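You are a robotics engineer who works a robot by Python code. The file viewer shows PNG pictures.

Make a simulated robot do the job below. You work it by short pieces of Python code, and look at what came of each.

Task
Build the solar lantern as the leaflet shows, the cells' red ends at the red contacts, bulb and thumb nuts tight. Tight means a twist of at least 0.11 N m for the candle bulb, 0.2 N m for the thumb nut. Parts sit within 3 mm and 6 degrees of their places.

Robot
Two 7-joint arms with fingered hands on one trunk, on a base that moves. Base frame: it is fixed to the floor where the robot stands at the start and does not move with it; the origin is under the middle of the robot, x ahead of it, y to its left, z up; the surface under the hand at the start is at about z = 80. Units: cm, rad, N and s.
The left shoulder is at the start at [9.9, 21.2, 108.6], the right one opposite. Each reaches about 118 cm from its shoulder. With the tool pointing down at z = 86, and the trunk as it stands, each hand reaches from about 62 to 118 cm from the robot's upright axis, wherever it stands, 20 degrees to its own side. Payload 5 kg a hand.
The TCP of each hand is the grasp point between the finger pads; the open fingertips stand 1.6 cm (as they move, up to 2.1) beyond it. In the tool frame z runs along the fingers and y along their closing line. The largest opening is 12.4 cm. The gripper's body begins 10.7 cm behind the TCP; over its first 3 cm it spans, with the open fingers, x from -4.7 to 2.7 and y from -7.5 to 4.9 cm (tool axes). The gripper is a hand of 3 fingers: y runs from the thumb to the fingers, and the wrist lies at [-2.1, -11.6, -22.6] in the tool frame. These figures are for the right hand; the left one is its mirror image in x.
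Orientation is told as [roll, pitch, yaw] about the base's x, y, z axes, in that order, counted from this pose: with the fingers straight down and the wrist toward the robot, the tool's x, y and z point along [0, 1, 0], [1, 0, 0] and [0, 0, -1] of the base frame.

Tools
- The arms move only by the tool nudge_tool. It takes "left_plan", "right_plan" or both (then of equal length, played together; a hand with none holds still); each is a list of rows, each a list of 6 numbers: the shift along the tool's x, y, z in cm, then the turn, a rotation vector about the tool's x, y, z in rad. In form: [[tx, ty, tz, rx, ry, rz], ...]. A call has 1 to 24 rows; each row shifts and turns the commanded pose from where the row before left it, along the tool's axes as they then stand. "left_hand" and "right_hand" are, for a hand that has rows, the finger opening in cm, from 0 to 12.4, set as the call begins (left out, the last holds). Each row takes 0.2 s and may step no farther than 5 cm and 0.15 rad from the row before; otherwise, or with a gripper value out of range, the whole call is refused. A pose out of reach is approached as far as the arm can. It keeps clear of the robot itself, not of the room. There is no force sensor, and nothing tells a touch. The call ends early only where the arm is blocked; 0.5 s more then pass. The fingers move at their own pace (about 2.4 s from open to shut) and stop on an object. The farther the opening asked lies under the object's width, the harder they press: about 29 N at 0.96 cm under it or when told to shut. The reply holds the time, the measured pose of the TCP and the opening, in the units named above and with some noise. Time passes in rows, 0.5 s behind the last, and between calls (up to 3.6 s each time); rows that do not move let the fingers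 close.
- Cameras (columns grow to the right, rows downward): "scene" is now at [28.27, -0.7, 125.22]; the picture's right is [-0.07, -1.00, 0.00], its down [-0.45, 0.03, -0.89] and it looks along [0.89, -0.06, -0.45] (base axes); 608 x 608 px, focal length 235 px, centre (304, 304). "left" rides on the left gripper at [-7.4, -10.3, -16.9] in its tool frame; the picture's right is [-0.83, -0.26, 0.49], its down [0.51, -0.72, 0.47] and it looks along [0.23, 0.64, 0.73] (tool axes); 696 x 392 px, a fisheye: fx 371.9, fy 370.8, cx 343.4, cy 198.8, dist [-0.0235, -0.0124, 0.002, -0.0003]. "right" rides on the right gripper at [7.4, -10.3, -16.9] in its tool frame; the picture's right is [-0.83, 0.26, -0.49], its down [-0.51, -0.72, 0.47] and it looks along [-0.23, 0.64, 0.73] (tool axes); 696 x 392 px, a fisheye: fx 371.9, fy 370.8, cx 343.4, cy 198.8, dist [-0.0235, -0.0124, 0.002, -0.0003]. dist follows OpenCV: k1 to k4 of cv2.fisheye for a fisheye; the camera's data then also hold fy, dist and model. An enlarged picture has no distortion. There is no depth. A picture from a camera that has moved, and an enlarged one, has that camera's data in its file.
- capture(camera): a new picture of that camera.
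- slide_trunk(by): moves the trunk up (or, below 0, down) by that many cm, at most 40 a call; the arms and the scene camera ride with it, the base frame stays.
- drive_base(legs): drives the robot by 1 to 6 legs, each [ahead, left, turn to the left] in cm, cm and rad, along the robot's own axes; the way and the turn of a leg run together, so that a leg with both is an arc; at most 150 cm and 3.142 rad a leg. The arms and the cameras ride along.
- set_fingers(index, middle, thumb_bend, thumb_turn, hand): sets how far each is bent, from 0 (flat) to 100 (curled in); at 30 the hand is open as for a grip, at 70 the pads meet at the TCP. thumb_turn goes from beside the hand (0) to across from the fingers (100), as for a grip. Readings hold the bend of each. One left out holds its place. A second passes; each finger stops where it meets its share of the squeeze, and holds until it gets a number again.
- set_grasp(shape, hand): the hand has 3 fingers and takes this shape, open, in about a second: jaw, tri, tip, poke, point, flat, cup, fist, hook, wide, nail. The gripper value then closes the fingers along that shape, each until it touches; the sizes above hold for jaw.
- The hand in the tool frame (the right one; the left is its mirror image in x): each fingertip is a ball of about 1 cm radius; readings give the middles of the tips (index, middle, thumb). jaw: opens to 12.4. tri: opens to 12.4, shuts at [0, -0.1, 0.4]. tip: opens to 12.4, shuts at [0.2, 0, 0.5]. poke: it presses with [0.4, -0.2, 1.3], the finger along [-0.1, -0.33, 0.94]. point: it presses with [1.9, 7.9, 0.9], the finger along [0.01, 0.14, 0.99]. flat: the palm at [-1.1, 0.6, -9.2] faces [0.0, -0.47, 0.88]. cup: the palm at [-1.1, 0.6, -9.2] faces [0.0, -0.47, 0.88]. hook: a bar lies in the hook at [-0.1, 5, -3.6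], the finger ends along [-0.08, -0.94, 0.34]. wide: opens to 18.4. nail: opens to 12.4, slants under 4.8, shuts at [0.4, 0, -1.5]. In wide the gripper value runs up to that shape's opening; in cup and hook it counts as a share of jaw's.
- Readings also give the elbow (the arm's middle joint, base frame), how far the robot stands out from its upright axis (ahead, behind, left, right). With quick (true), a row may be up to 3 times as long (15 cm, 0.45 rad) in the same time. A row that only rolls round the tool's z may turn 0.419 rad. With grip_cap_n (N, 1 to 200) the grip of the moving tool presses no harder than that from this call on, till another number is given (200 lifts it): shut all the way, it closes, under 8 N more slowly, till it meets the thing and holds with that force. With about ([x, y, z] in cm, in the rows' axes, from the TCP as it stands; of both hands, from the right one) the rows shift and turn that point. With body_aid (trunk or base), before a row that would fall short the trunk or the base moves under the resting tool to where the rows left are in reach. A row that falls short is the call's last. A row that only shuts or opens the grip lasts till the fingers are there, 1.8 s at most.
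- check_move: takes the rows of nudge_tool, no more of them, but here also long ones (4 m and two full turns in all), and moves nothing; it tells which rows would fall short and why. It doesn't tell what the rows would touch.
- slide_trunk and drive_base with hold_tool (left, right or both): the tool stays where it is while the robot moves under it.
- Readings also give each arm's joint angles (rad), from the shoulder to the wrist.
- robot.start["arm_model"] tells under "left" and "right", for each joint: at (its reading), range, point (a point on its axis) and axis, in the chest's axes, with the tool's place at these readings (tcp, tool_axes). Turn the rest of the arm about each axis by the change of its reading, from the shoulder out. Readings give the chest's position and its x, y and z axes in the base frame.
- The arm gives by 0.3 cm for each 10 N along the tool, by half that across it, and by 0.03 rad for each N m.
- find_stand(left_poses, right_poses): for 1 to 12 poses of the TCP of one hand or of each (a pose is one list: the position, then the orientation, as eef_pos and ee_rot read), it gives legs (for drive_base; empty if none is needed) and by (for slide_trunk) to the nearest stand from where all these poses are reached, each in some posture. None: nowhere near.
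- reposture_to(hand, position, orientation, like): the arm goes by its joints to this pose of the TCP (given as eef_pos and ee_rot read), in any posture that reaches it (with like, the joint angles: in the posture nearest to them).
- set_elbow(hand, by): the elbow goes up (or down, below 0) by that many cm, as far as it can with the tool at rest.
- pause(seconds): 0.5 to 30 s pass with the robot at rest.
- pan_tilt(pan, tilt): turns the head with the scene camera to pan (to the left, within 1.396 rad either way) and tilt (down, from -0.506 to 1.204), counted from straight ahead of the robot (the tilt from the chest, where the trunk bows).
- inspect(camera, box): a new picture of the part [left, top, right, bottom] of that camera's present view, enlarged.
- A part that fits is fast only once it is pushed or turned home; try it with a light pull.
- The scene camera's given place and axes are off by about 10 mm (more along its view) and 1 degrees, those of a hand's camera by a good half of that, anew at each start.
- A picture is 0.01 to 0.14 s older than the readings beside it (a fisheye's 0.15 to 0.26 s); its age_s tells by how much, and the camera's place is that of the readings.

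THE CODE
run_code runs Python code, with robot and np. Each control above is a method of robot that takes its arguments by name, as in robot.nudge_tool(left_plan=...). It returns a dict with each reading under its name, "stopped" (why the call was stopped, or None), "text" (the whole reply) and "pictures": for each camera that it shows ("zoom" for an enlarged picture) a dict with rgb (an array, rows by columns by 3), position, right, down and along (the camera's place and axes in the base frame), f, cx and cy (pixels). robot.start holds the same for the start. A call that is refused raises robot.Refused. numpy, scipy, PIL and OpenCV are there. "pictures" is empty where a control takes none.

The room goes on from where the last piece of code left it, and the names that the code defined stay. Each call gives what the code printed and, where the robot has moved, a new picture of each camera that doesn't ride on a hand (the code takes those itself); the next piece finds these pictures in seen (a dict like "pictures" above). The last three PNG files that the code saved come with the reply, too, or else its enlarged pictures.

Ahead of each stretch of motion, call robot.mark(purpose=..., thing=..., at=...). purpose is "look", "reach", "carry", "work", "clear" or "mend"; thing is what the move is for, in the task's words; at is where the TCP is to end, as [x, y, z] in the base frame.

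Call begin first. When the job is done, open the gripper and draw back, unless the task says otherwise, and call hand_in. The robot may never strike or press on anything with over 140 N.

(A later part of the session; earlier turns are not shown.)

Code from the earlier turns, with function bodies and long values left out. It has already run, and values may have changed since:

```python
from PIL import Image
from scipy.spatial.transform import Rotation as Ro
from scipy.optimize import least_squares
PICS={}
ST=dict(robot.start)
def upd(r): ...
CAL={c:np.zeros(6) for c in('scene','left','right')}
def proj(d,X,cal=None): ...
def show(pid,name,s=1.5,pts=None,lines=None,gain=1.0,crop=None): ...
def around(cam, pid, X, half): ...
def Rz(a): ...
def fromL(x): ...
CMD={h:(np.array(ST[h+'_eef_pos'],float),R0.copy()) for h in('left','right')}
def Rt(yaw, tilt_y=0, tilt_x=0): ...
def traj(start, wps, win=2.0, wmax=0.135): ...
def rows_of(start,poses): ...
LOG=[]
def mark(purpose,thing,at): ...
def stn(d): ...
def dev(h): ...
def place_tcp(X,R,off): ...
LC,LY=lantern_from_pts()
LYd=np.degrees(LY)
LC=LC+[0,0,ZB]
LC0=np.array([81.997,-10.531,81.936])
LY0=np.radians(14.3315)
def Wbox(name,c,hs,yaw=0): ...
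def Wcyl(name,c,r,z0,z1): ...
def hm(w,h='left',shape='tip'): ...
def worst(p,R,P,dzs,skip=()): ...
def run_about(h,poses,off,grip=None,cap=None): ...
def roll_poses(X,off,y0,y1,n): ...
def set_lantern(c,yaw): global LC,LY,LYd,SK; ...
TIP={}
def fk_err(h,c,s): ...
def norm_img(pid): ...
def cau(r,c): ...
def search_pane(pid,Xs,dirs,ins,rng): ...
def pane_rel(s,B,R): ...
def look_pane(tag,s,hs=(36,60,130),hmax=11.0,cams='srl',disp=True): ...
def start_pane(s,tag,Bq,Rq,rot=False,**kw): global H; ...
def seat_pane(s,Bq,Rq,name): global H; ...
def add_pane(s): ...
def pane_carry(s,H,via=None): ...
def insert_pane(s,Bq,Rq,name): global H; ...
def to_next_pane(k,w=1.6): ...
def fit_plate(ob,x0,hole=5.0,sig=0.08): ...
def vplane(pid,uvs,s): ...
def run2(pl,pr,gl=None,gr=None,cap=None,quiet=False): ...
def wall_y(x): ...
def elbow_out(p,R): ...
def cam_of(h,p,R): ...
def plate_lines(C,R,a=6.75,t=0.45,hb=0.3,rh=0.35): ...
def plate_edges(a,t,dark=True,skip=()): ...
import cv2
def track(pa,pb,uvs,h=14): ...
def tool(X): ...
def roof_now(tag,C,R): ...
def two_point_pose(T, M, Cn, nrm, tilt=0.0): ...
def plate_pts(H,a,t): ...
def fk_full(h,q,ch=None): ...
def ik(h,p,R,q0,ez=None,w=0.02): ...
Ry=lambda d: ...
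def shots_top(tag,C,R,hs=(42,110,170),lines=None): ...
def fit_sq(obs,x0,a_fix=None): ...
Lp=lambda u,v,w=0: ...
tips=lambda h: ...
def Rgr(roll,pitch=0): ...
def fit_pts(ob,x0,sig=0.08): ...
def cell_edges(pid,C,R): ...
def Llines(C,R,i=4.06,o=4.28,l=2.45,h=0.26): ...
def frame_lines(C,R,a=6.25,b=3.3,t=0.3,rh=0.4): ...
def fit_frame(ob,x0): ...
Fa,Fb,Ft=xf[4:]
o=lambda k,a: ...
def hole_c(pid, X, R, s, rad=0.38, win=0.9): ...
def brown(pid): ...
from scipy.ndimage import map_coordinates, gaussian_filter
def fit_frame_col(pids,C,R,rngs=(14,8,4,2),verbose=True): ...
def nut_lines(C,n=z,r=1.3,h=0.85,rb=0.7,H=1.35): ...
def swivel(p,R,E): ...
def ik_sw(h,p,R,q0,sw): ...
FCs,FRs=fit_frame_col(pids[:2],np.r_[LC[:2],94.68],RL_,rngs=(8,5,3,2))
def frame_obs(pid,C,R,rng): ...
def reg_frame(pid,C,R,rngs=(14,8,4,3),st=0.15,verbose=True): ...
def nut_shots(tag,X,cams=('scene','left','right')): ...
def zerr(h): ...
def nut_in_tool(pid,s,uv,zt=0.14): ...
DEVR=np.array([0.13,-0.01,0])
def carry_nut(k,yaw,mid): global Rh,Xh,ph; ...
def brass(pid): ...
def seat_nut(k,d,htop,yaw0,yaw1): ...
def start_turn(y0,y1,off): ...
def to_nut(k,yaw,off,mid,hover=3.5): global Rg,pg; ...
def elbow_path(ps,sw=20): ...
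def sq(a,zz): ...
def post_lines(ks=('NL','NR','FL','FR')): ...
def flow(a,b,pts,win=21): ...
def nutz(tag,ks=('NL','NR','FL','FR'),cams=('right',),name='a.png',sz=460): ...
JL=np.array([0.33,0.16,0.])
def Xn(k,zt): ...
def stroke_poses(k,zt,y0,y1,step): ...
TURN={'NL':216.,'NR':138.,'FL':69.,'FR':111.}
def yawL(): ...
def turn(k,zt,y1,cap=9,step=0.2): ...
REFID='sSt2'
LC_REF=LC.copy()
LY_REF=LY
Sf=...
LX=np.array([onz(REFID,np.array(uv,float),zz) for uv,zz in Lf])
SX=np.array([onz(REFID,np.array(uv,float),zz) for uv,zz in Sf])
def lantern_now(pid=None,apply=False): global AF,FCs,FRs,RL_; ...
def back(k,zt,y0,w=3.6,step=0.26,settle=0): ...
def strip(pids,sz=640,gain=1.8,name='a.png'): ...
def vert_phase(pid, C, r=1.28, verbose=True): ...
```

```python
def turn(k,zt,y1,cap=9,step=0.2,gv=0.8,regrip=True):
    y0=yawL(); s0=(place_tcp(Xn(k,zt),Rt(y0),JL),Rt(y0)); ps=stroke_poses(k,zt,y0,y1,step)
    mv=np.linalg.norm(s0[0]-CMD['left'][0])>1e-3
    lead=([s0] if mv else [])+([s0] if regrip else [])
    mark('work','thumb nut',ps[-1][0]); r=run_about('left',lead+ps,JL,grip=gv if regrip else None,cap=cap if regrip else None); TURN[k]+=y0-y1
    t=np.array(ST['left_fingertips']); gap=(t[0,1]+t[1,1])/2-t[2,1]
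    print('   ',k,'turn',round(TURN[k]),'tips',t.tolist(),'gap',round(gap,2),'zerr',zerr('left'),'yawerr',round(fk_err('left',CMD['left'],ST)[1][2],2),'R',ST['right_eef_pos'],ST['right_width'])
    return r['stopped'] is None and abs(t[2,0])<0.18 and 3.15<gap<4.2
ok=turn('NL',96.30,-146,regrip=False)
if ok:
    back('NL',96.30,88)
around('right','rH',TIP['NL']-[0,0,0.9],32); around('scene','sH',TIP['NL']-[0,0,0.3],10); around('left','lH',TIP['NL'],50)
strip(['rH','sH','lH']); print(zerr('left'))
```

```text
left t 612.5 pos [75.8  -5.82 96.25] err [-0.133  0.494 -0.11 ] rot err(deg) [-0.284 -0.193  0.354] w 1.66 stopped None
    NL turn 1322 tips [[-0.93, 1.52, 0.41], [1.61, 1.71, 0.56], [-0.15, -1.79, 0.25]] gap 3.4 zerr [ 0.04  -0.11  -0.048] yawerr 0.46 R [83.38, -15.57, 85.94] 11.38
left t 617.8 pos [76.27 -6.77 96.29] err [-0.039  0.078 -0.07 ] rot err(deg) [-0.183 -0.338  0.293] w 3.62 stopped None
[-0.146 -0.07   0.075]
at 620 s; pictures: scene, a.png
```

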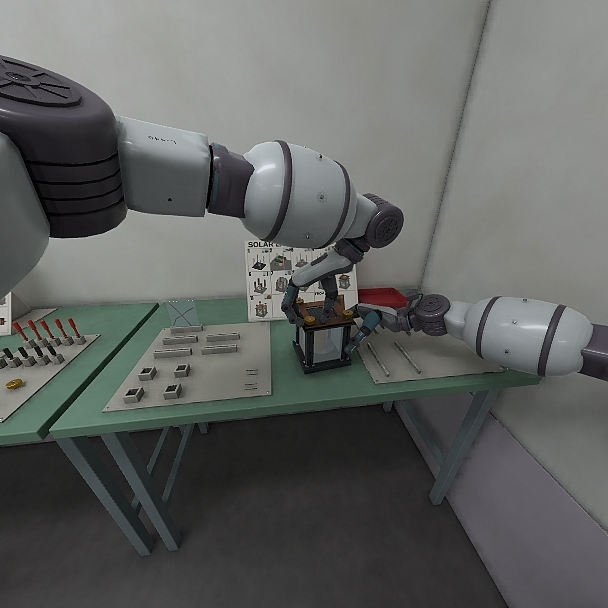

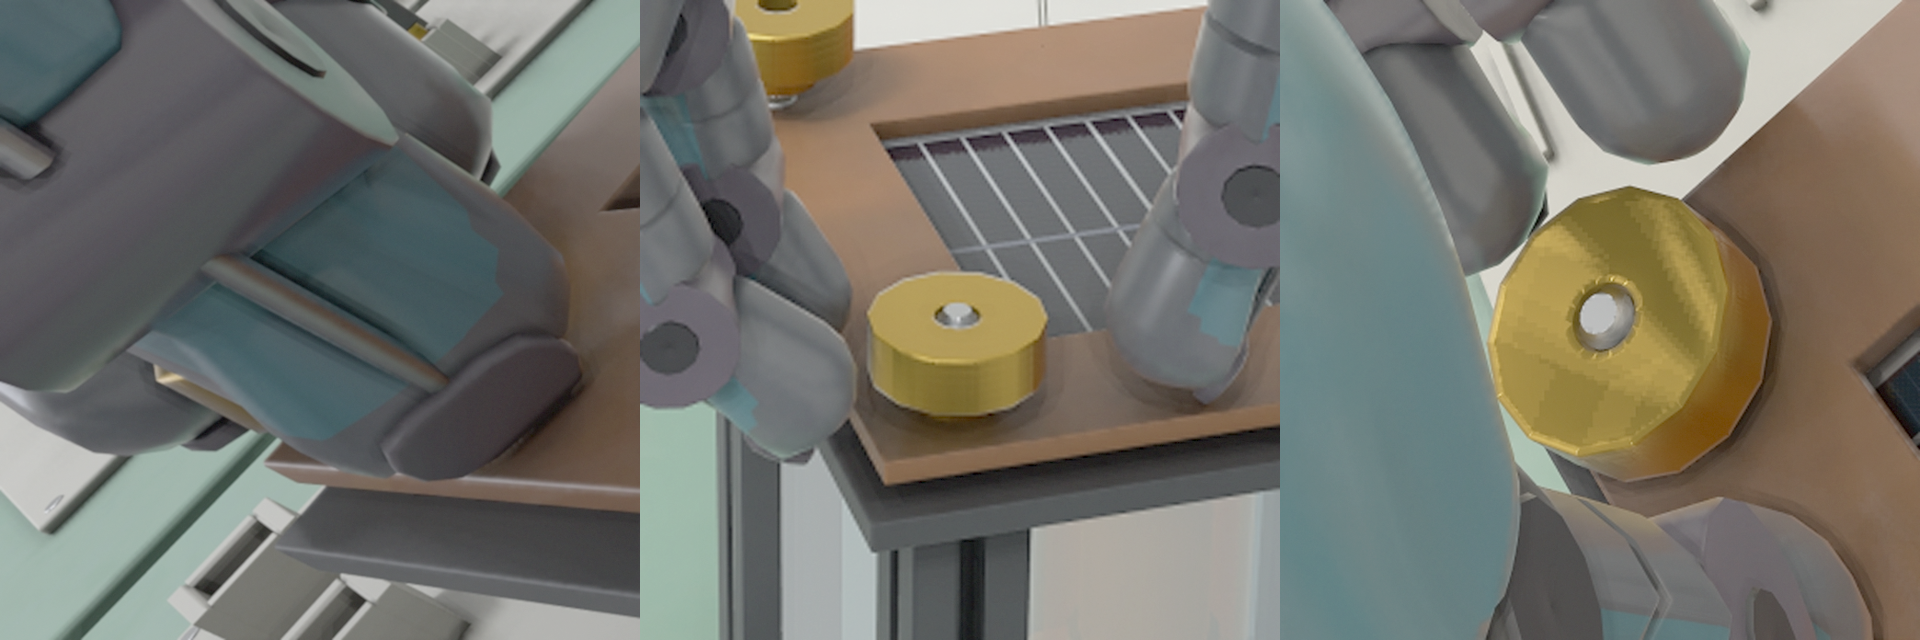

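```python
ok=turn('NL',96.35,-146,cap=9,gv=1.1)
around('right','rI',TIP['NL']-[0,0,0.9],32); around('scene','sI',TIP['NL']-[0,0,0.3],10); around('left','lI',TIP['NL'],50)
strip(['rI','sI','lI']); lantern_now()
```

```text
left t 625.8 pos [75.79 -5.81 96.23] err [-0.143  0.504 -0.18 ] rot err(deg) [-0.332 -0.431 -0.048] w 1.54 stopped None
    NL turn 1556 tips [[-0.84, 1.48, 0.53], [1.59, 1.81, 0.52], [-0.23, -1.78, 0.3]] gap 3.42 zerr [-0.045 -0.18   0.027] yawerr 0.01 R [83.41, -15.6, 85.95] 11.37
  lantern d [-0.144  0.333] dyaw -1.6 n 9 11 med 0.16
at 628 s; pictures: scene, a.png
```

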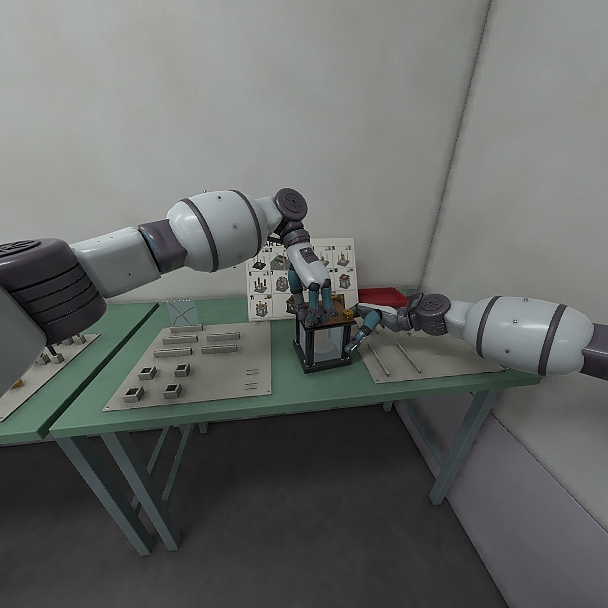

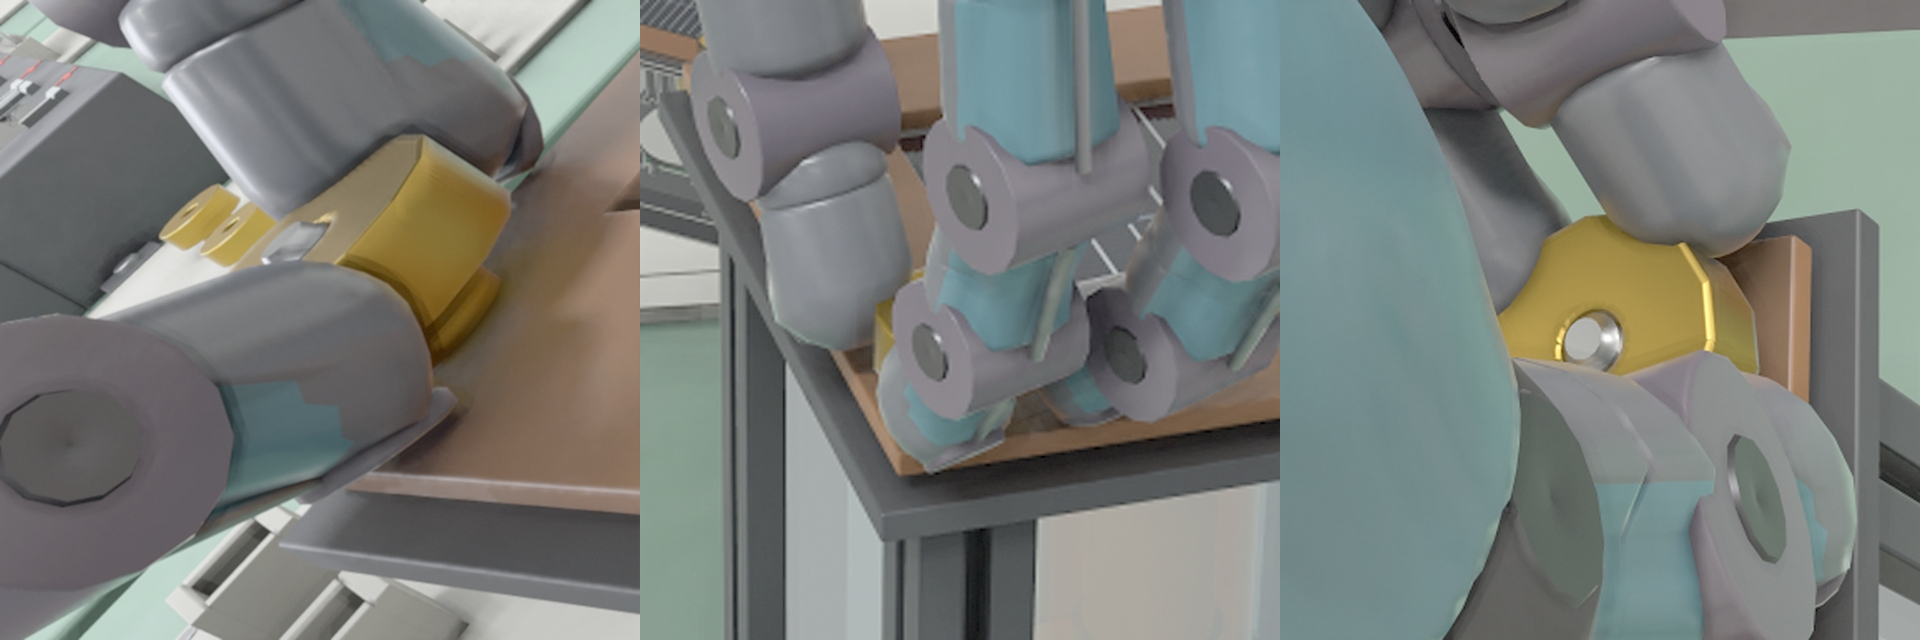

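```python
lantern_now(apply=True); DEVL=np.array([-0.11,0.27,-0.06])
back('NL',96.31,40); 
around('left','lJ0',TIP['NL'],50)
ok=turn('NL',96.31,-5,cap=22,step=0.15,gv=0.6); dev('left'); print(ST['left_bend'])
around('right','rJ',TIP['NL']-[0,0,0.9],60); around('scene','sJ',TIP['NL']-[0,0,0.3],14); around('left','lJ',TIP['NL'],50)
strip(['rJ','sJ','lJ0','lJ'],sz=500); lantern_now()
```

```text
lantern d [-0.153  0.331] dyaw -1.56 n 9 11 med 0.16
   {'NL': [75.96, -6.3], 'NR': [78.07, -16.08], 'FL': [85.73, -4.19], 'FR': [87.84, -13.97]}
left t 634.6 pos [76.03 -6.76 96.2 ] err [-0.127  0.168 -0.17 ] rot err(deg) [-0.028 -0.323 -0.065] w 3.84 stopped None
left t 637.9 pos [75.79 -6.94 96.25] err [-0.089 -0.053 -0.12 ] rot err(deg) [ 0.032 -0.29  -0.042] w 0.93 stopped None
    NL turn 1601 tips [[-0.78, 0.74, 0.39], [1.53, 2.03, 0.26], [-0.01, -0.45, 0.13]] gap 1.83 zerr [-0.096 -0.12  -0.107] yawerr -0.21 R [83.29, -15.43, 86.07] 10.58
  dev left [75.6   -6.846 96.263] off [-0.279  0.042 -0.107] [-0.14  -0.411 -0.107]
[71.0, 64.0, 72.0, 100.0]
numpy/_core/fromnumeric.py:3860: RuntimeWarning: Mean of empty slice.
  return _methods._mean(a, axis=axis, dtype=dtype,
numpy/_core/_methods.py:144: RuntimeWarning: invalid value encountered in scalar divide
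  ret = ret.dtype.type(ret / rcount)
  lantern d [-0.153  0.331] dyaw -1.54 n 10 0 med nan
at 638 s; pictures: scene, a.png
```

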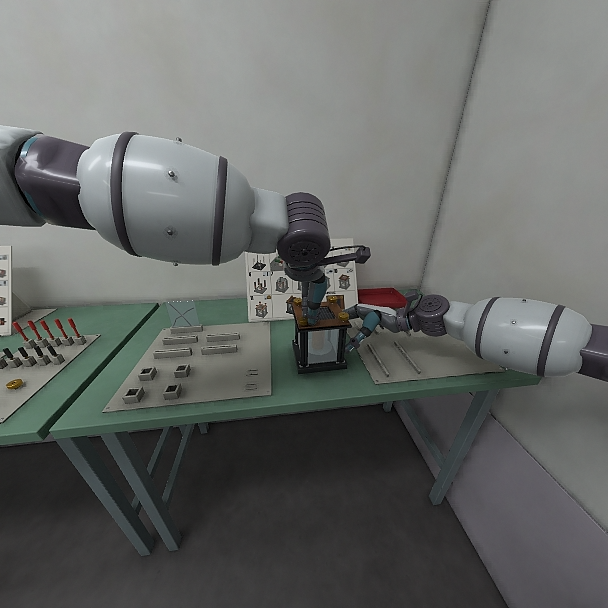

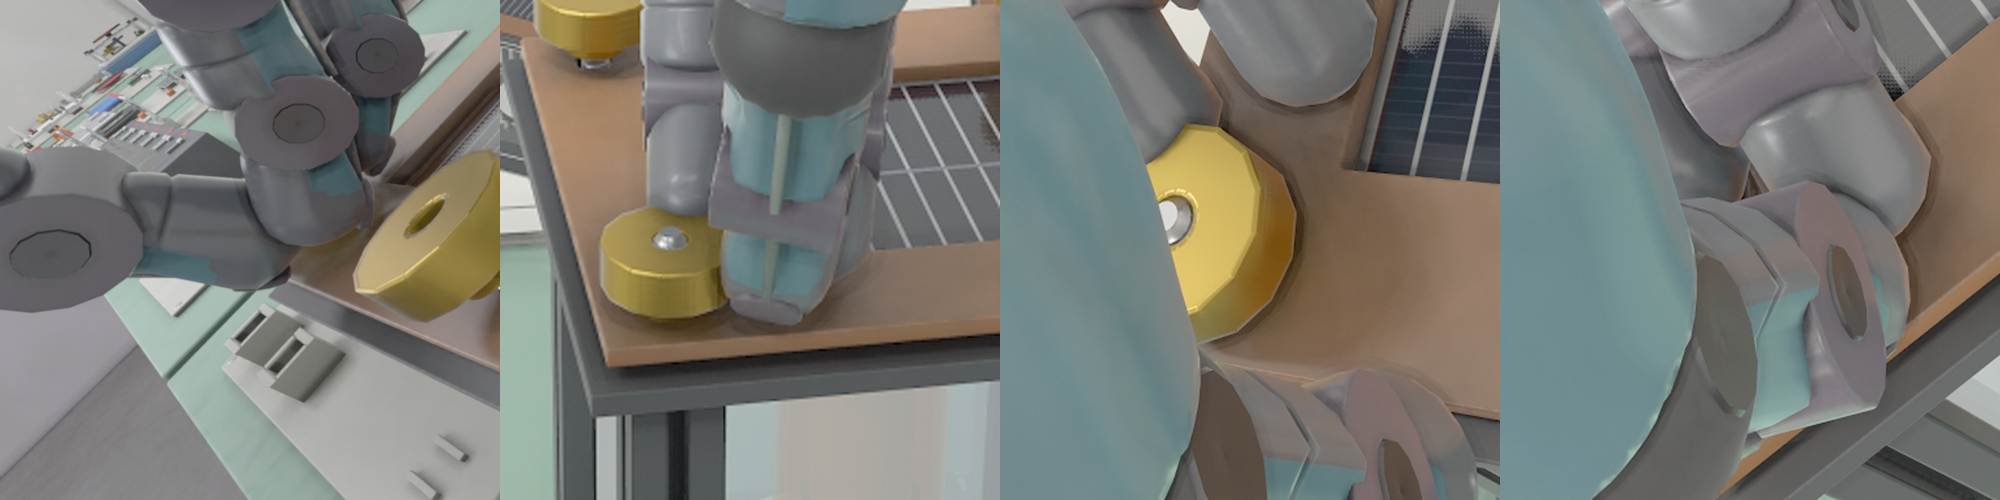

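```python
around('scene','sK',LC+np.array([0,-2,6.]),50); around('right','rK',LC+np.array([0,-3,6]),196); around('left','lK',LC+np.array([0,-2,10]),196)
strip(['sK','rK'],sz=900,gain=1.6); strip(['lK'],sz=800,gain=1.5,name='b.png')
print(ST['right_fingertips'],ST['right_bend'],ST['right_eef_pos'],ST['right_ee_rot']); 
for h,c,s in LOG[-4:]: print(h,s['time_s'],s['right_fingertips'],s['right_width'],s['right_eef_pos'],s['left_fingertips'])
```

```text
[[0.93, 6.21, 0.52], [-1.59, 6.22, 0.54], [0.05, -6.38, 0.37]] [36.0, 36.0, 36.0, 98.0] [83.29, -15.43, 86.07] [1.044, -0.001, 0.238]
left 617.8 [[0.91, 6.79, 0.52], [-1.5, 6.31, 0.56], [-0.01, -6.78, 0.25]] 11.38 [83.4, -15.6, 85.92] [[-0.89, 2.71, 0.54], [1.6, 2.8, 0.47], [0.03, -2.91, 0.27]]
left 625.8 [[0.91, 6.79, 0.52], [-1.53, 6.29, 0.53], [-0.01, -6.73, 0.37]] 11.37 [83.41, -15.6, 85.95] [[-0.84, 1.48, 0.53], [1.59, 1.81, 0.52], [-0.23, -1.78, 0.3]]
left 634.6 [[0.93, 6.21, 0.52], [-1.59, 6.22, 0.54], [0.05, -6.38, 0.37]] 10.58 [83.27, -15.41, 86.1] [[-0.94, 2.73, 0.48], [1.63, 2.9, 0.46], [0.04, -2.89, 0.31]]
left 637.9 [[0.93, 6.21, 0.52], [-1.59, 6.22, 0.54], [0.05, -6.38, 0.37]] 10.58 [83.29, -15.43, 86.07] [[-0.78, 0.74, 0.39], [1.53, 2.03, 0.26], [-0.01, -0.45, 0.13]]
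at 638 s; pictures: a.png, b.png
```

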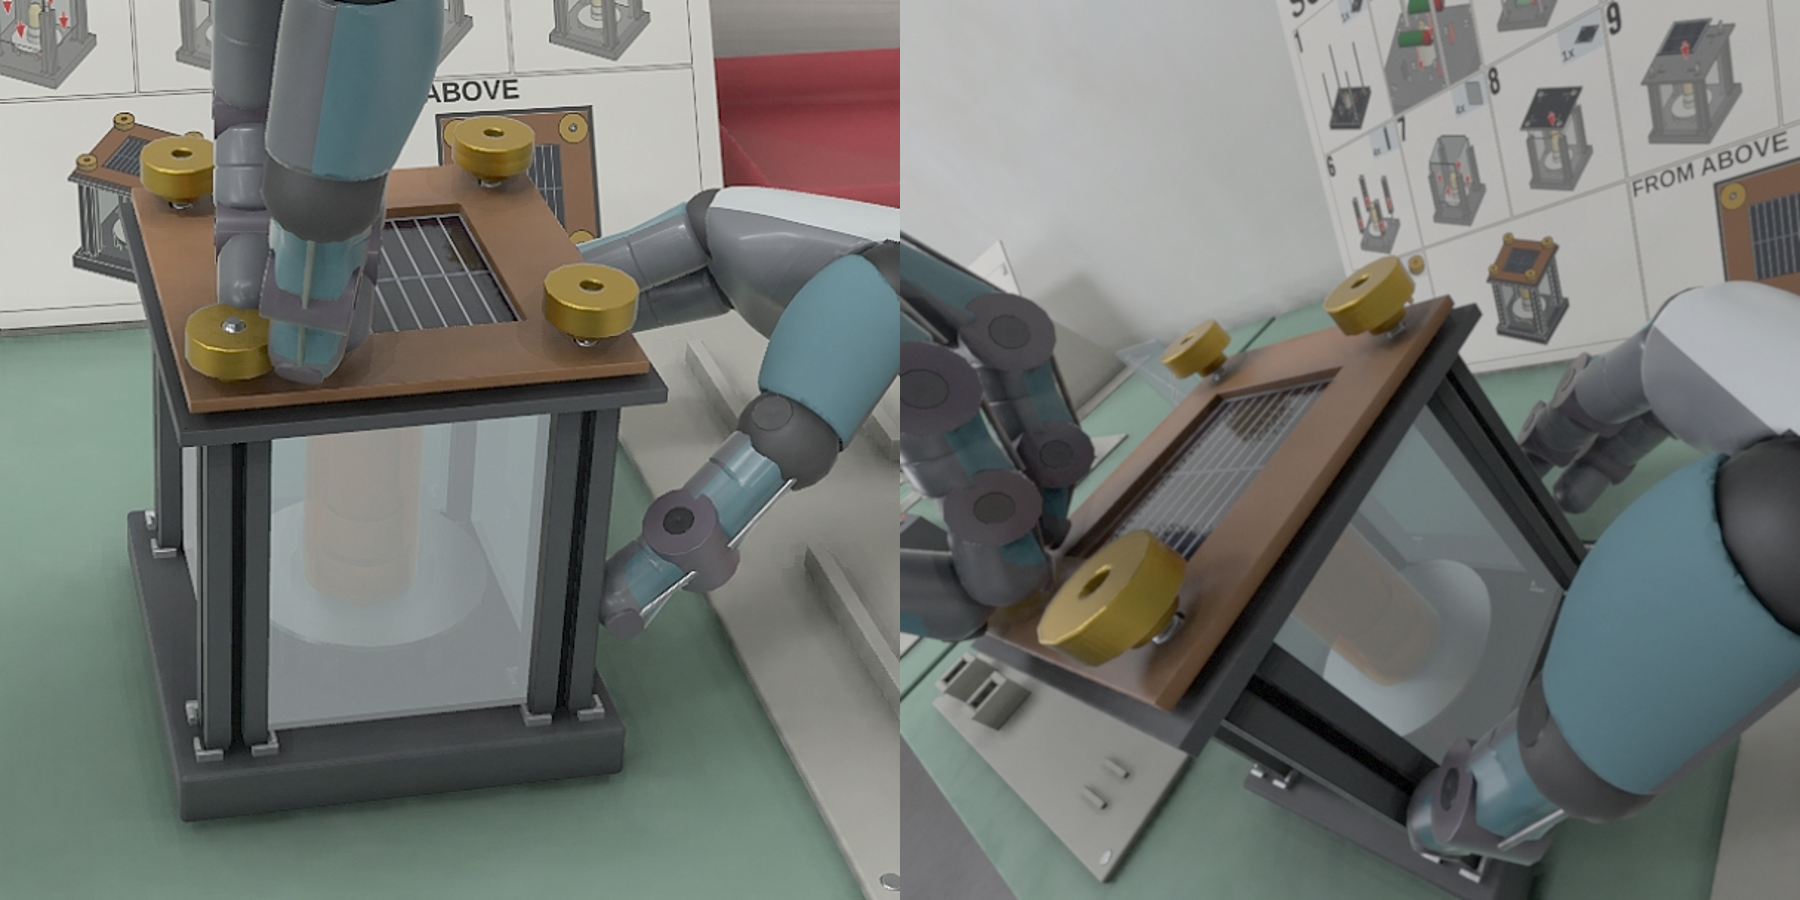

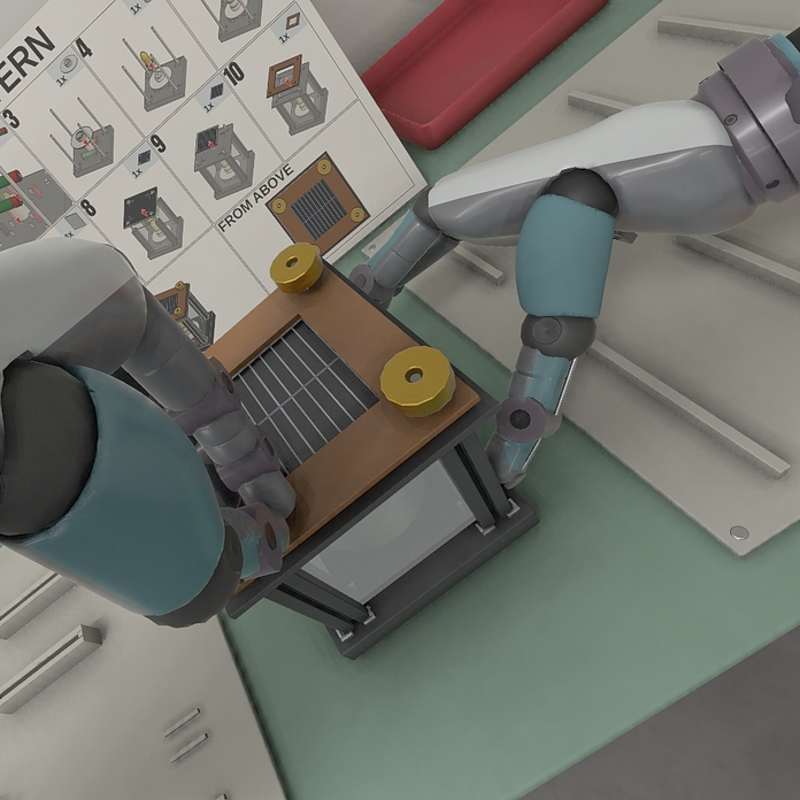

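```python
key=stn(PICS['sK']); CAL[key]=CAL[stn(PICS[REFID])].copy(); s=900/608
mv=lambda x,X: LC_REF+np.r_[x[:2],0]+(X-LC_REF)@Rz(x[2]).T
idx=[0,1,3,4,5,7,8,10,12,13,15]; uv=np.array([(208,752),(263,744),(537,716),(590,711),(163,548),(184,817),(621,768),(665,388),(647,368),(192,405),(522,318)])
q=least_squares(lambda x:(proj('sK',mv(x,LX[idx]))*s-uv).ravel(),[0,0,-0.1],loss='soft_l1'); x=q.x; print(x[:2],np.degrees(x[2]),np.round(q.fun,1))
set_lantern(LC_REF[:2]+x[:2],LY_REF+x[2]); RL_=Rz(LY)
x=lantern_now(apply=True)
for pid in('lK','rK','sK'): reg_frame(pid,FCs,FRs)
show('sK','a.png',1.5,lines=frame_lines(FCs,FRs,Fa,Fb,Ft,0.38)+post_lines()+[sq(6.75,82),sq(6.75,80.25)],pts=TIP,gain=1.5)
show('rK','b.png',1.3,lines=frame_lines(FCs,FRs,Fa,Fb,Ft,0.38)+post_lines(('NR','FR'))+[sq(6.75,82)],pts=TIP,gain=1.5)
print(LC,LYd,LC0,np.degrees(LY0))
```

```text
[-0.547  1.173] -8.045406313061074 [ 2.2 -3.6  2.3 -1.8 -3.9 -0.7 -0.1 -0.7 -1.2 -1.6  1.9  0.4 -0.1  2.1 -2.8  8.8 -1.1  1.3  0.8  1.7  0.2  3. ]
  lantern d [-0.591  1.117] dyaw -8.14 n 10 1 med 0.0
   {'NL': [76.0, -4.86], 'NR': [76.97, -14.81], 'FL': [85.95, -3.89], 'FR': [86.92, -13.84]}
  regF lK [ 0.203  0.017 -0.085] n 175 med 0.25
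  regF rK [-0.173  0.039  0.089] n 219 med 0.34
  regF sK [-0.019  0.017 -0.008] n 191 med 0.5
[81.462 -9.349 82.   ] 5.588676230729682 [ 81.997 -10.531  81.936] 14.331500000000002
at 638 s; pictures: a.png, b.png
```

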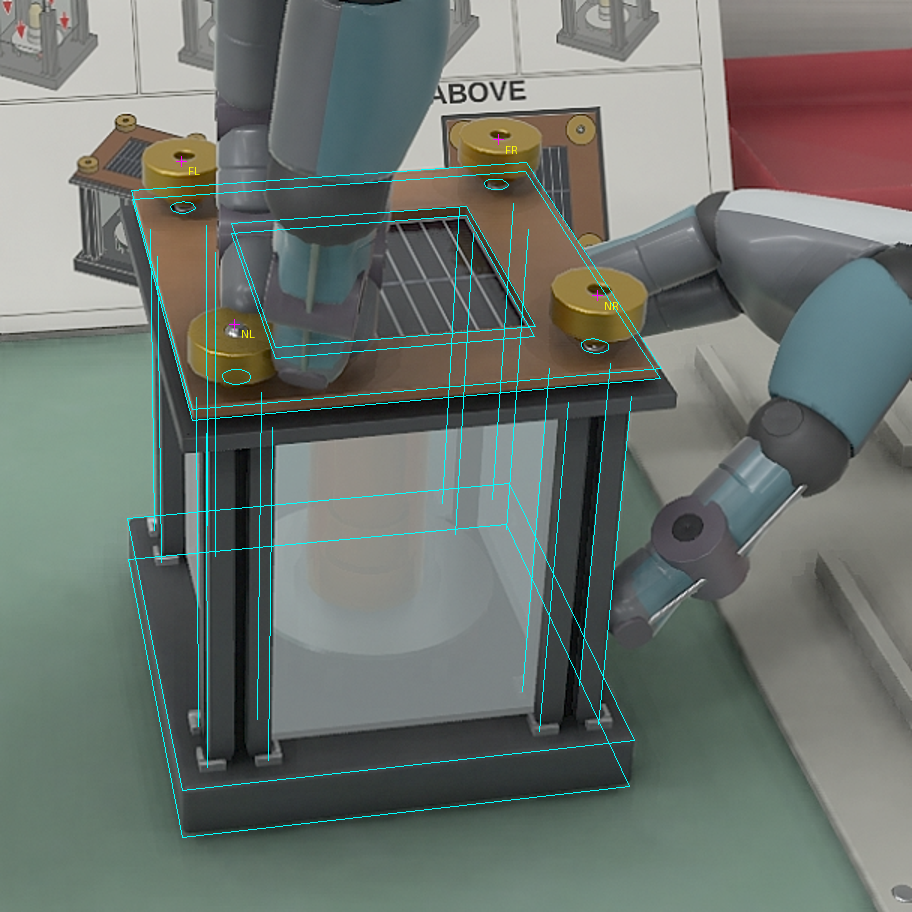

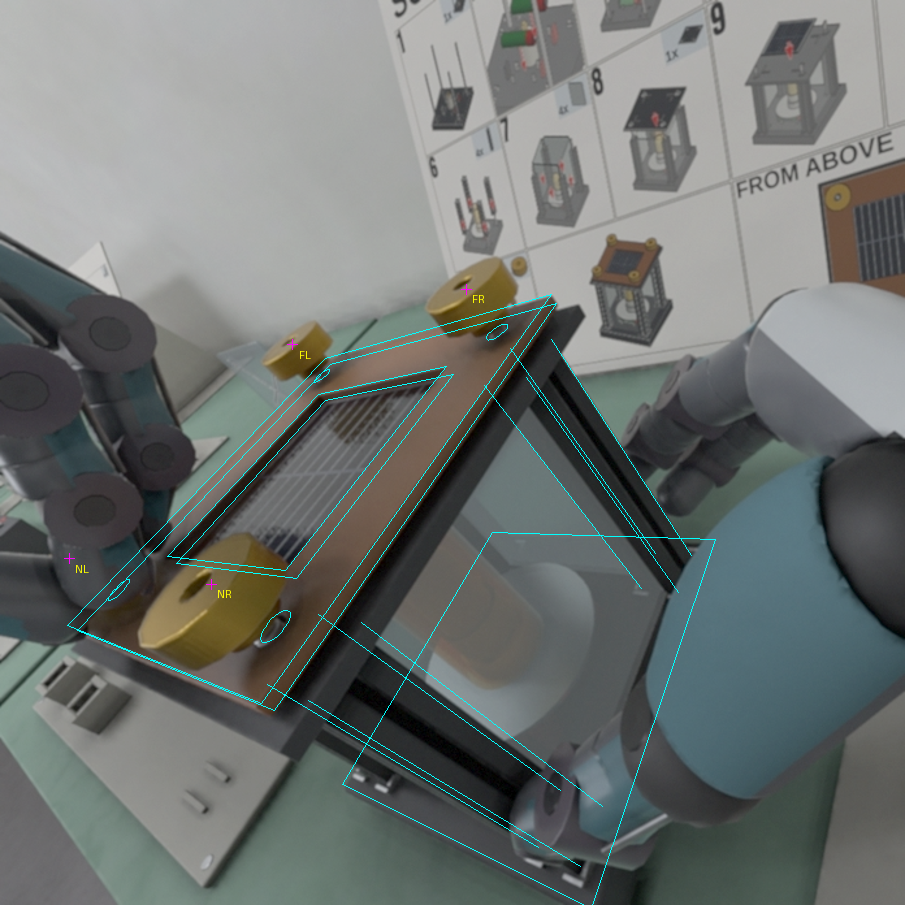

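```python
for h,c,s in LOG:
    if s[h+'_shape']=='wide': print(h,s['time_s'],s[h+'_width'],s[h+'_fingertips'],s[h+'_bend'])
def set_W():
    for k in TIP: Wbox('p'+k,[*TIP[k][:2],87.75],[0.9,0.9,5.75],LY); Wcyl('nutOn'+k,TIP[k],1.28,94.7,96.55)
    for k,(a,b,r) in {'glF':(5,0,0),'glN':(-5,0,0),'glL':(0,5,1),'glR':(0,-5,1)}.items(): Wbox(k,fromL([a,b,5.7]),[0.15,4.42,5.7],LY-r*np.pi/2)
    Wbox('roof',fromL([0,0,12.08]),[6.76,6.76,0.58],LY); Wbox('base',[LC[0],LC[1],81.1],[6.75,6.75,0.9],LY)
set_W()
TI,TM,TT=np.array([0.9,7.6,0.2]),np.array([-1.6,7.6,0.25]),np.array([0,-7.6,0.0])
for TAU,dy in((58,0),(60,0),(58,6),(55,0)):
    f=lambda r: (Rt(LYd+dy,TAU)@Ro.from_euler('z',r,degrees=True).as_matrix()@(TM-TT))[2]+0.05
    from scipy.optimize import brentq
    rho=brentq(f,-20,20); Rg=Rt(LYd+dy,TAU)@Ro.from_euler('z',rho,degrees=True).as_matrix()
    mid=(TM+TT)/2; pg=fromL([0,-4.2,-0.4])-Rg@mid-DEVR
    print(TAU,dy,round(rho,1),pg,[np.round(RL_.T@(pg+DEVR+Rg@t-LC),2).tolist() for t in(TI,TM,TT)])
    p0,R0_=CMD['right']; ps=traj(CMD['right'],[(p0+[0.1,-1.5,-0.5],None,2),(pg,Rg,1.5)],2.0); r=robot.check_move(right_plan=rows_of(CMD['right'],ps)); print('   ',r['text'][:150].replace('\n',' | '))
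    for sw in(0,8): print('   ',np.round(ik_sw('right',pg,Rg,np.array(ST['right_joint angles']),sw)[0],2))
```

```text
right 351.4 15.14 [[0.92, 8.45, -0.36], [-1.54, 8.54, -0.36], [-0.01, -8.48, -0.5]] [25.0, 24.0, 0.0, 100.0]
right 353.7 15.15 [[0.89, 8.51, -0.5], [-1.61, 8.6, -0.44], [0.03, -8.69, -0.64]] [24.0, 24.0, 0.0, 100.0]
right 355.1 15.15 [[0.89, 8.51, -0.5], [-1.61, 8.6, -0.44], [0.03, -8.69, -0.64]] [24.0, 24.0, 0.0, 100.0]
right 356.4 13.05 [[0.86, 7.38, 0.29], [-1.56, 7.44, 0.36], [0.03, -7.71, -0.13]] [29.0, 29.0, 38.0, 97.0]
right 357.7 13.01 [[0.86, 7.38, 0.29], [-1.56, 7.44, 0.36], [-0.06, -7.69, -0.05]] [29.0, 29.0, 38.0, 97.0]
right 361.1 13.24 [[0.86, 7.38, 0.29], [-1.5, 7.53, 0.37], [-0.08, -7.73, -0.07]] [28.0, 29.0, 38.0, 97.0]
right 362.4 13.25 [[0.78, 7.4, 0.33], [-1.5, 7.53, 0.37], [-0.08, -7.73, -0.07]] [28.0, 29.0, 38.0, 97.0]
right 363.9 15.0 [[0.79, 8.54, -0.41], [-1.5, 8.37, -0.32], [0.07, -8.51, -0.56]] [24.0, 25.0, 0.0, 100.0]
right 365.3 14.99 [[0.89, 8.41, -0.35], [-1.5, 8.37, -0.32], [0.02, -8.5, -0.54]] [25.0, 25.0, 0.0, 100.0]
right 366.6 12.77 [[0.94, 7.31, 0.3], [-1.52, 7.41, 0.43], [0.05, -7.62, -0.04]] [29.0, 29.0, 35.0, 97.0]
right 367.9 11.76 [[0.8, 6.79, 0.5], [-1.5, 6.86, 0.49], [0.0, -6.84, 0.32]] [32.0, 32.0, 16.0, 98.0]
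right 369.1 13.53 [[0.88, 7.65, 0.17], [-1.64, 7.94, 0.06], [0.08, -8.02, -0.25]] [26.0, 27.0, 16.0, 97.0]
58 0 -6.4 [ 81.622 -13.214  82.34 ] [[7.36, -2.79, 1.71], [7.64, -4.07, -0.42], [-7.64, -4.33, -0.38]]
    every row is in reach | right fingertips at the last pose, as now bent (base frame): [[87.6, -11.4, 83.5], [88.0, -12.7, 81.3], [75.3, -13.9, 81.6]]
    [-1.29  2.13  1.68  1.69  2.24 -0.34  0.18]
    [-1.1   2.13  1.42  1.69  2.59 -0.27 -0.09]
60 0 -6.3 [ 81.625 -13.24   82.351] [[7.37, -2.87, 1.75], [7.64, -4.07, -0.43], [-7.64, -4.33, -0.38]]
    every row is in reach | right fingertips at the last pose, as now bent (base frame): [[87.6, -11.4, 83.5], [88.0, -12.6, 81.3], [75.3, -13.8, 81.6]]
    [-1.3   2.13  1.68  1.68  2.35 -0.34  0.09]
    [-1.11  2.13  1.43  1.68  2.71 -0.28 -0.2 ]
58 6 -6.4 [ 81.59  -13.228  82.34 ] [[7.18, -2.03, 1.71], [7.59, -3.27, -0.42], [-7.59, -5.13, -0.38]]
    every row is in reach | right fingertips at the last pose, as now bent (base frame): [[87.3, -10.8, 83.5], [87.9, -12.0, 81.3], [75.4, -14.5, 81.6]]
    [-1.27  2.16  1.67  1.62  2.44 -0.47 -0.04]
    [-1.1   2.16  1.43  1.62  2.72 -0.41 -0.25]
55 0 -6.4 [ 81.617 -13.176  82.323] [[7.36, -2.68, 1.64], [7.64, -4.06, -0.43], [-7.64, -4.34, -0.38]]
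    every row is in reach | right fingertips at the last pose, as now bent (base frame): [[87.6, -11.3, 83.4], [88.0, -12.7, 81.3], [75.3, -13.8, 81.5]]
    [-1.27  2.13  1.67  1.71  2.1  -0.36  0.3 ]
    [-1.07  2.13  1.41  1.71  2.4  -0.27  0.08]
at 638 s; pictures: scene
```

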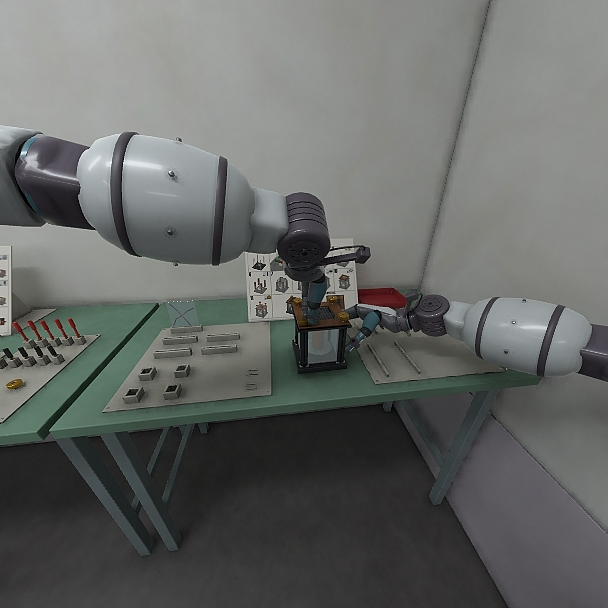

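```python
TAU=55; f=lambda r: (Rt(LYd,TAU)@Ro.from_euler('z',r,degrees=True).as_matrix()@(TM-TT))[2]+0.05
TI,TM,TT=np.array([0.86,7.4,0.3]),np.array([-1.55,7.5,0.35]),np.array([0,-7.7,-0.05])
rho=brentq(f,-20,20); Rg=Rt(LYd,TAU)@Ro.from_euler('z',rho,degrees=True).as_matrix()
DEVR2=np.array([0.15,-0.1,0.06]); pg=fromL([0,-4.9,-0.38])-Rg@((TM+TT)/2)-DEVR2
print(rho,pg,[np.round(RL_.T@(pg+DEVR2+Rg@t-LC),2).tolist() for t in(TI,TM,TT)])
p0,R0_=CMD['right']; pr=traj(CMD['right'],[(pg+[0.3,-1.2,1.6],Rg,1.2,0.06),(pg,Rg,0.7)],2.0); print(len(pr))
pl0,Rl0=CMD['left']; pL=place_tcp(Xn('NL',96.75),Rt(40),JL)
pl=[(pl0+[0,0,0.25],Rl0),(pl0+[0,0,0.45],Rl0)]+traj((pl0+[0,0,0.45],Rl0),[(place_tcp(Xn('NL',96.75),Rt(5),JL),Rt(5),0.8),(pL,Rt(40),1,0.14)],2.0); print(len(pl))
n=max(len(pl),len(pr)); pl+=[pl[-1]]*(n-len(pl)); pr+=[pr[-1]]*(n-len(pr))
r=robot.check_move(left_plan=rows_of(CMD['left'],pl),right_plan=rows_of(CMD['right'],pr)); print(r['text'][:100])
P_=hm(15.3,'right','jaw'); P_={k:v+([0,0,-0.9] if k in('itip','idist','ttip','tdist','mid') else 0) for k,v in P_.items()}
print([(worst(p,R,P_,[0])[0]) for p,R in [CMD['right']]+pr]); print({k:round(float((pg+v@Rg.T)[:,2].min()),1) for k,v in P_.items()})
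if 'every row' in r['text']:
    mark('mend','lantern',pg); upd(robot.set_grasp(shape='wide',hand='right')); print(ST['right_fingertips'],ST['right_eef_pos'])
    run2(pl,pr,gl=4.2,gr=15.3); print(ST['right_fingertips'],ST['left_fingertips'],ST['right_joint angles'],ST['right_elbow'])
    around('scene','sL',LC+np.array([0,-3,5.]),50); around('right','rL',LC+np.array([0,-3,4]),196); strip(['sL','rL'],sz=900,gain=1.6)
    print({k:np.round(RL_.T@(v-LC),2) for k,v in tips('right').items()}); dev('right')
```

```text
-6.643982118290858 [ 81.767 -13.801  82.286] [[7.26, -3.35, 1.58], [7.64, -4.67, -0.4], [-7.64, -5.13, -0.35]]
8
11
every row is in reach
left fingertips at the last pose, as now bent (base frame): [[77.2, -5.5, 96.2
[('ttip', (1.33, 'pNR')), ('ttip', (1.33, 'pNR')), ('ttip', (1.33, 'pNR')), ('iprox', (1.23, 'pFR')), ('iprox', (0.83, 'pFR')), ('iprox', (0.46, 'pFR')), ('iprox', (0.09, 'pFR')), ('iprox', (0.03, 'pFR')), ('iprox', (-0.05, 'pFR')), ('iprox', (-0.05, 'pFR')), ('iprox', (-0.05, 'pFR')), ('iprox', (-0.05, 'pFR'))]
{'itip': 83.1, 'idist': 83.2, 'iprox': 83.7, 'ttip': 80.6, 'tdist': 80.7, 'tbase': 84.7, 'mid': 81.1, 'palm': 84.4, 'cam': 91.2, 'wrist': 86.5}
[[0.88, 9.85, -1.58], [-1.63, 10.02, -1.64], [0.05, -10.2, -1.8]] [83.3, -15.4, 86.06]
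left t 641.6 pos [76.1  -5.27 96.8 ] err [-0.098  0.215 -0.01 ] rot err(deg) [ 0.207 -0.425 -0.065] w 3.98 stopped None
right t 641.6 pos [ 81.93 -13.82  82.27] err [ 0.163 -0.019 -0.016] rot err(deg) [-0.201 -0.096  0.022] w 15.24 stopped None
[[0.9, 8.72, -0.45], [-1.51, 8.68, -0.41], [0.02, -8.75, -0.72]] [[-0.93, 3.05, 0.49], [1.49, 3.1, 0.56], [-0.02, -3.17, 0.39]] [-1.084, 2.126, 1.421, 1.696, 2.416, -0.286, 0.051] [37.62, -60.08, 104.35]
{'i': array([ 8.43, -3.74,  2.1 ]), 'm': array([ 8.67, -5.08,  0.12]), 't': array([-8.82, -5.62, -0.11])}
  dev right [ 81.938 -13.733  82.249] off [ 0.171  0.068 -0.037] [-0.093 -0.024 -0.09 ]
at 642 s; pictures: scene, a.png
```

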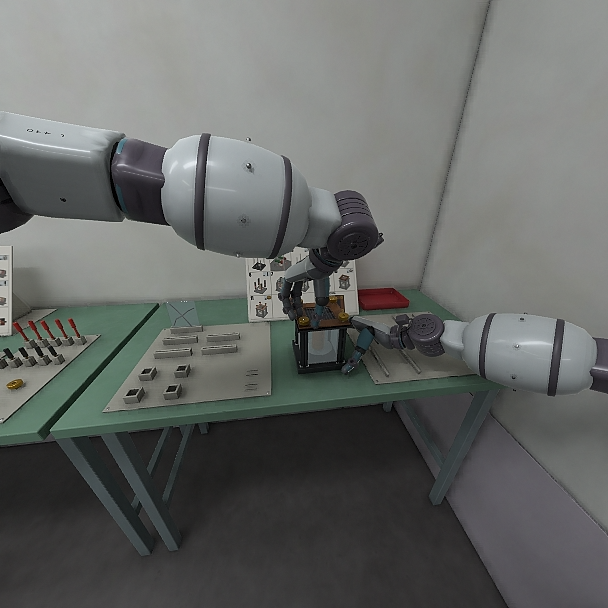

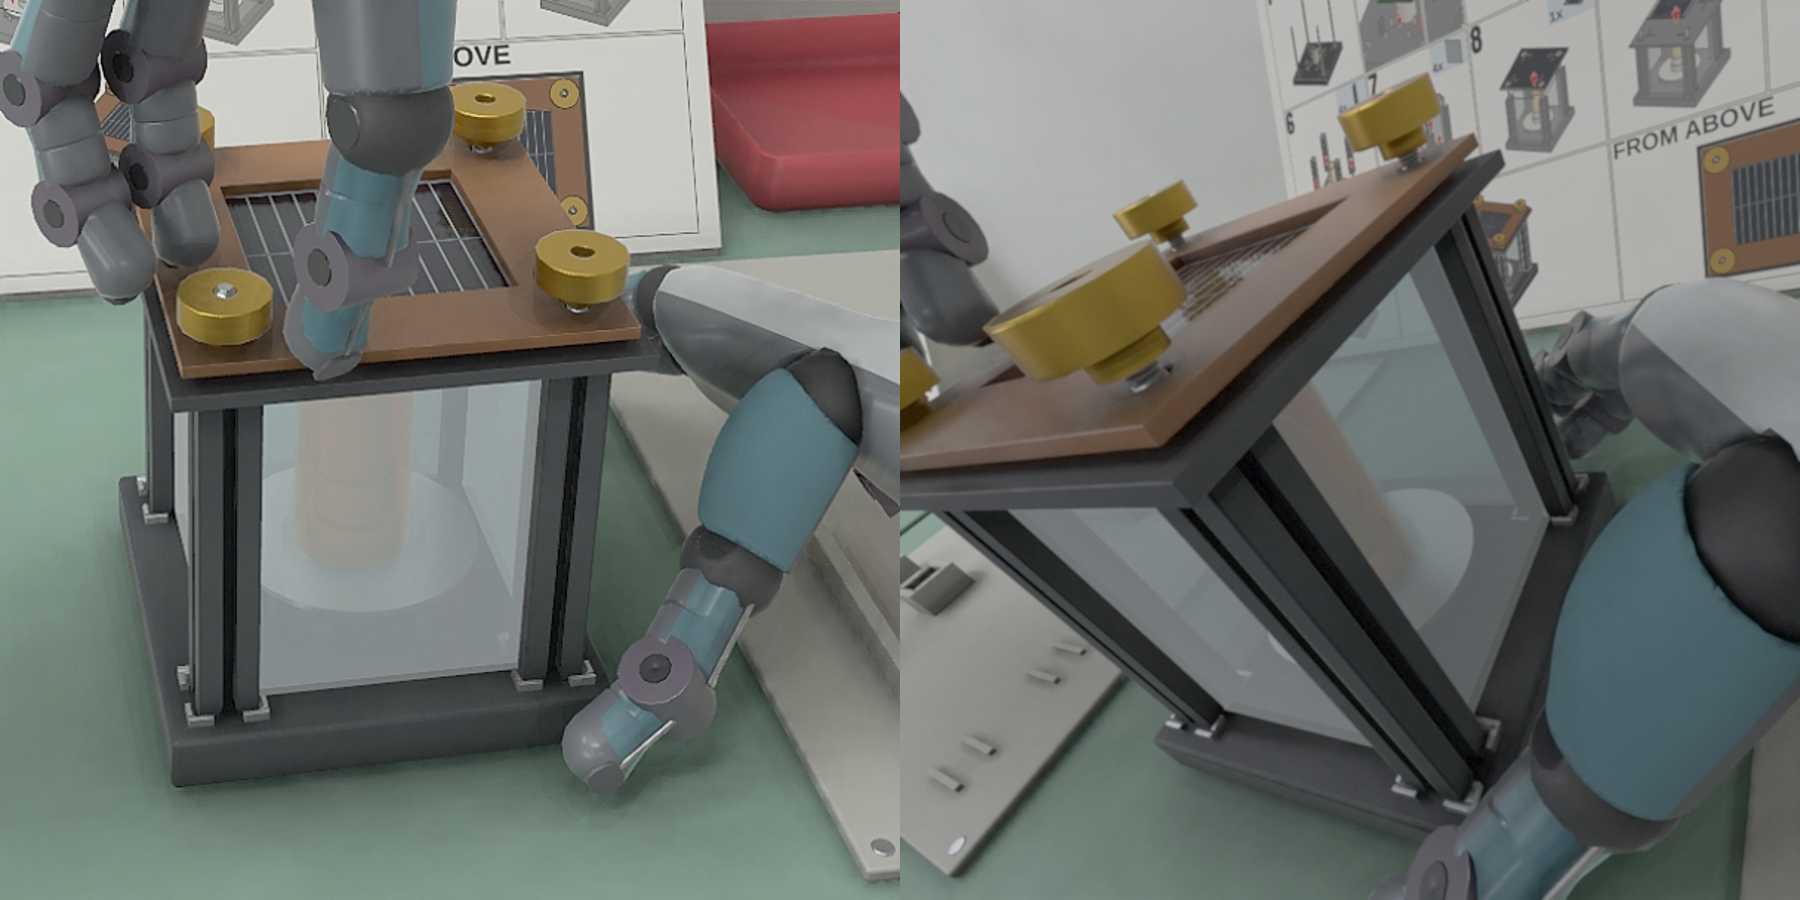

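```python
def reg_static(pid):
    A=norm_img(REFID); B_=norm_img(pid); key=stn(PICS[pid]); b=CAL[stn(PICS[REFID])].copy(); CAL[key]=b
    f=(np.array([a for a,_ in Sf],np.float32)-0.5).reshape(-1,1,2); g=(proj(pid,SX)-0.5).astype(np.float32).reshape(-1,1,2)
    g,st,er=cv2.calcOpticalFlowPyrLK(A,B_,f,g,winSize=(23,23),maxLevel=1,flags=cv2.OPTFLOW_USE_INITIAL_FLOW); g=g[:,0]+0.5; m=(st[:,0]==1)&(er[:,0]<11)
    q=least_squares(lambda x:np.r_[(proj(pid,SX[m],{'scene':CAL['scene'],key:b+np.r_[0,x[0],x[1],0,0,0]})-g[m]).ravel(),x/0.5],[1e-4,1e-4],loss='cauchy',f_scale=0.5); CAL[key]=b+np.r_[0,q.x,0,0,0]; return m.sum(),q.x
around('scene','sL2',LC_REF+Rz(LY_REF)@np.array([0,-3,6.]),48); print(reg_static('sL2'))
show('sL2','a.png',2.0,lines=[sq(6.75,82),sq(6.75,80.25),sq(6.75,93.9),sq(6.75,93.5)],pts={str(i):v for i,v in enumerate(mv(np.r_[LC[:2]-LC_REF[:2],LY-LY_REF],LX))},gain=1.7)
```

```text
(np.int64(6), array([ 0.005, -0.004]))
at 642 s; pictures: a.png
```

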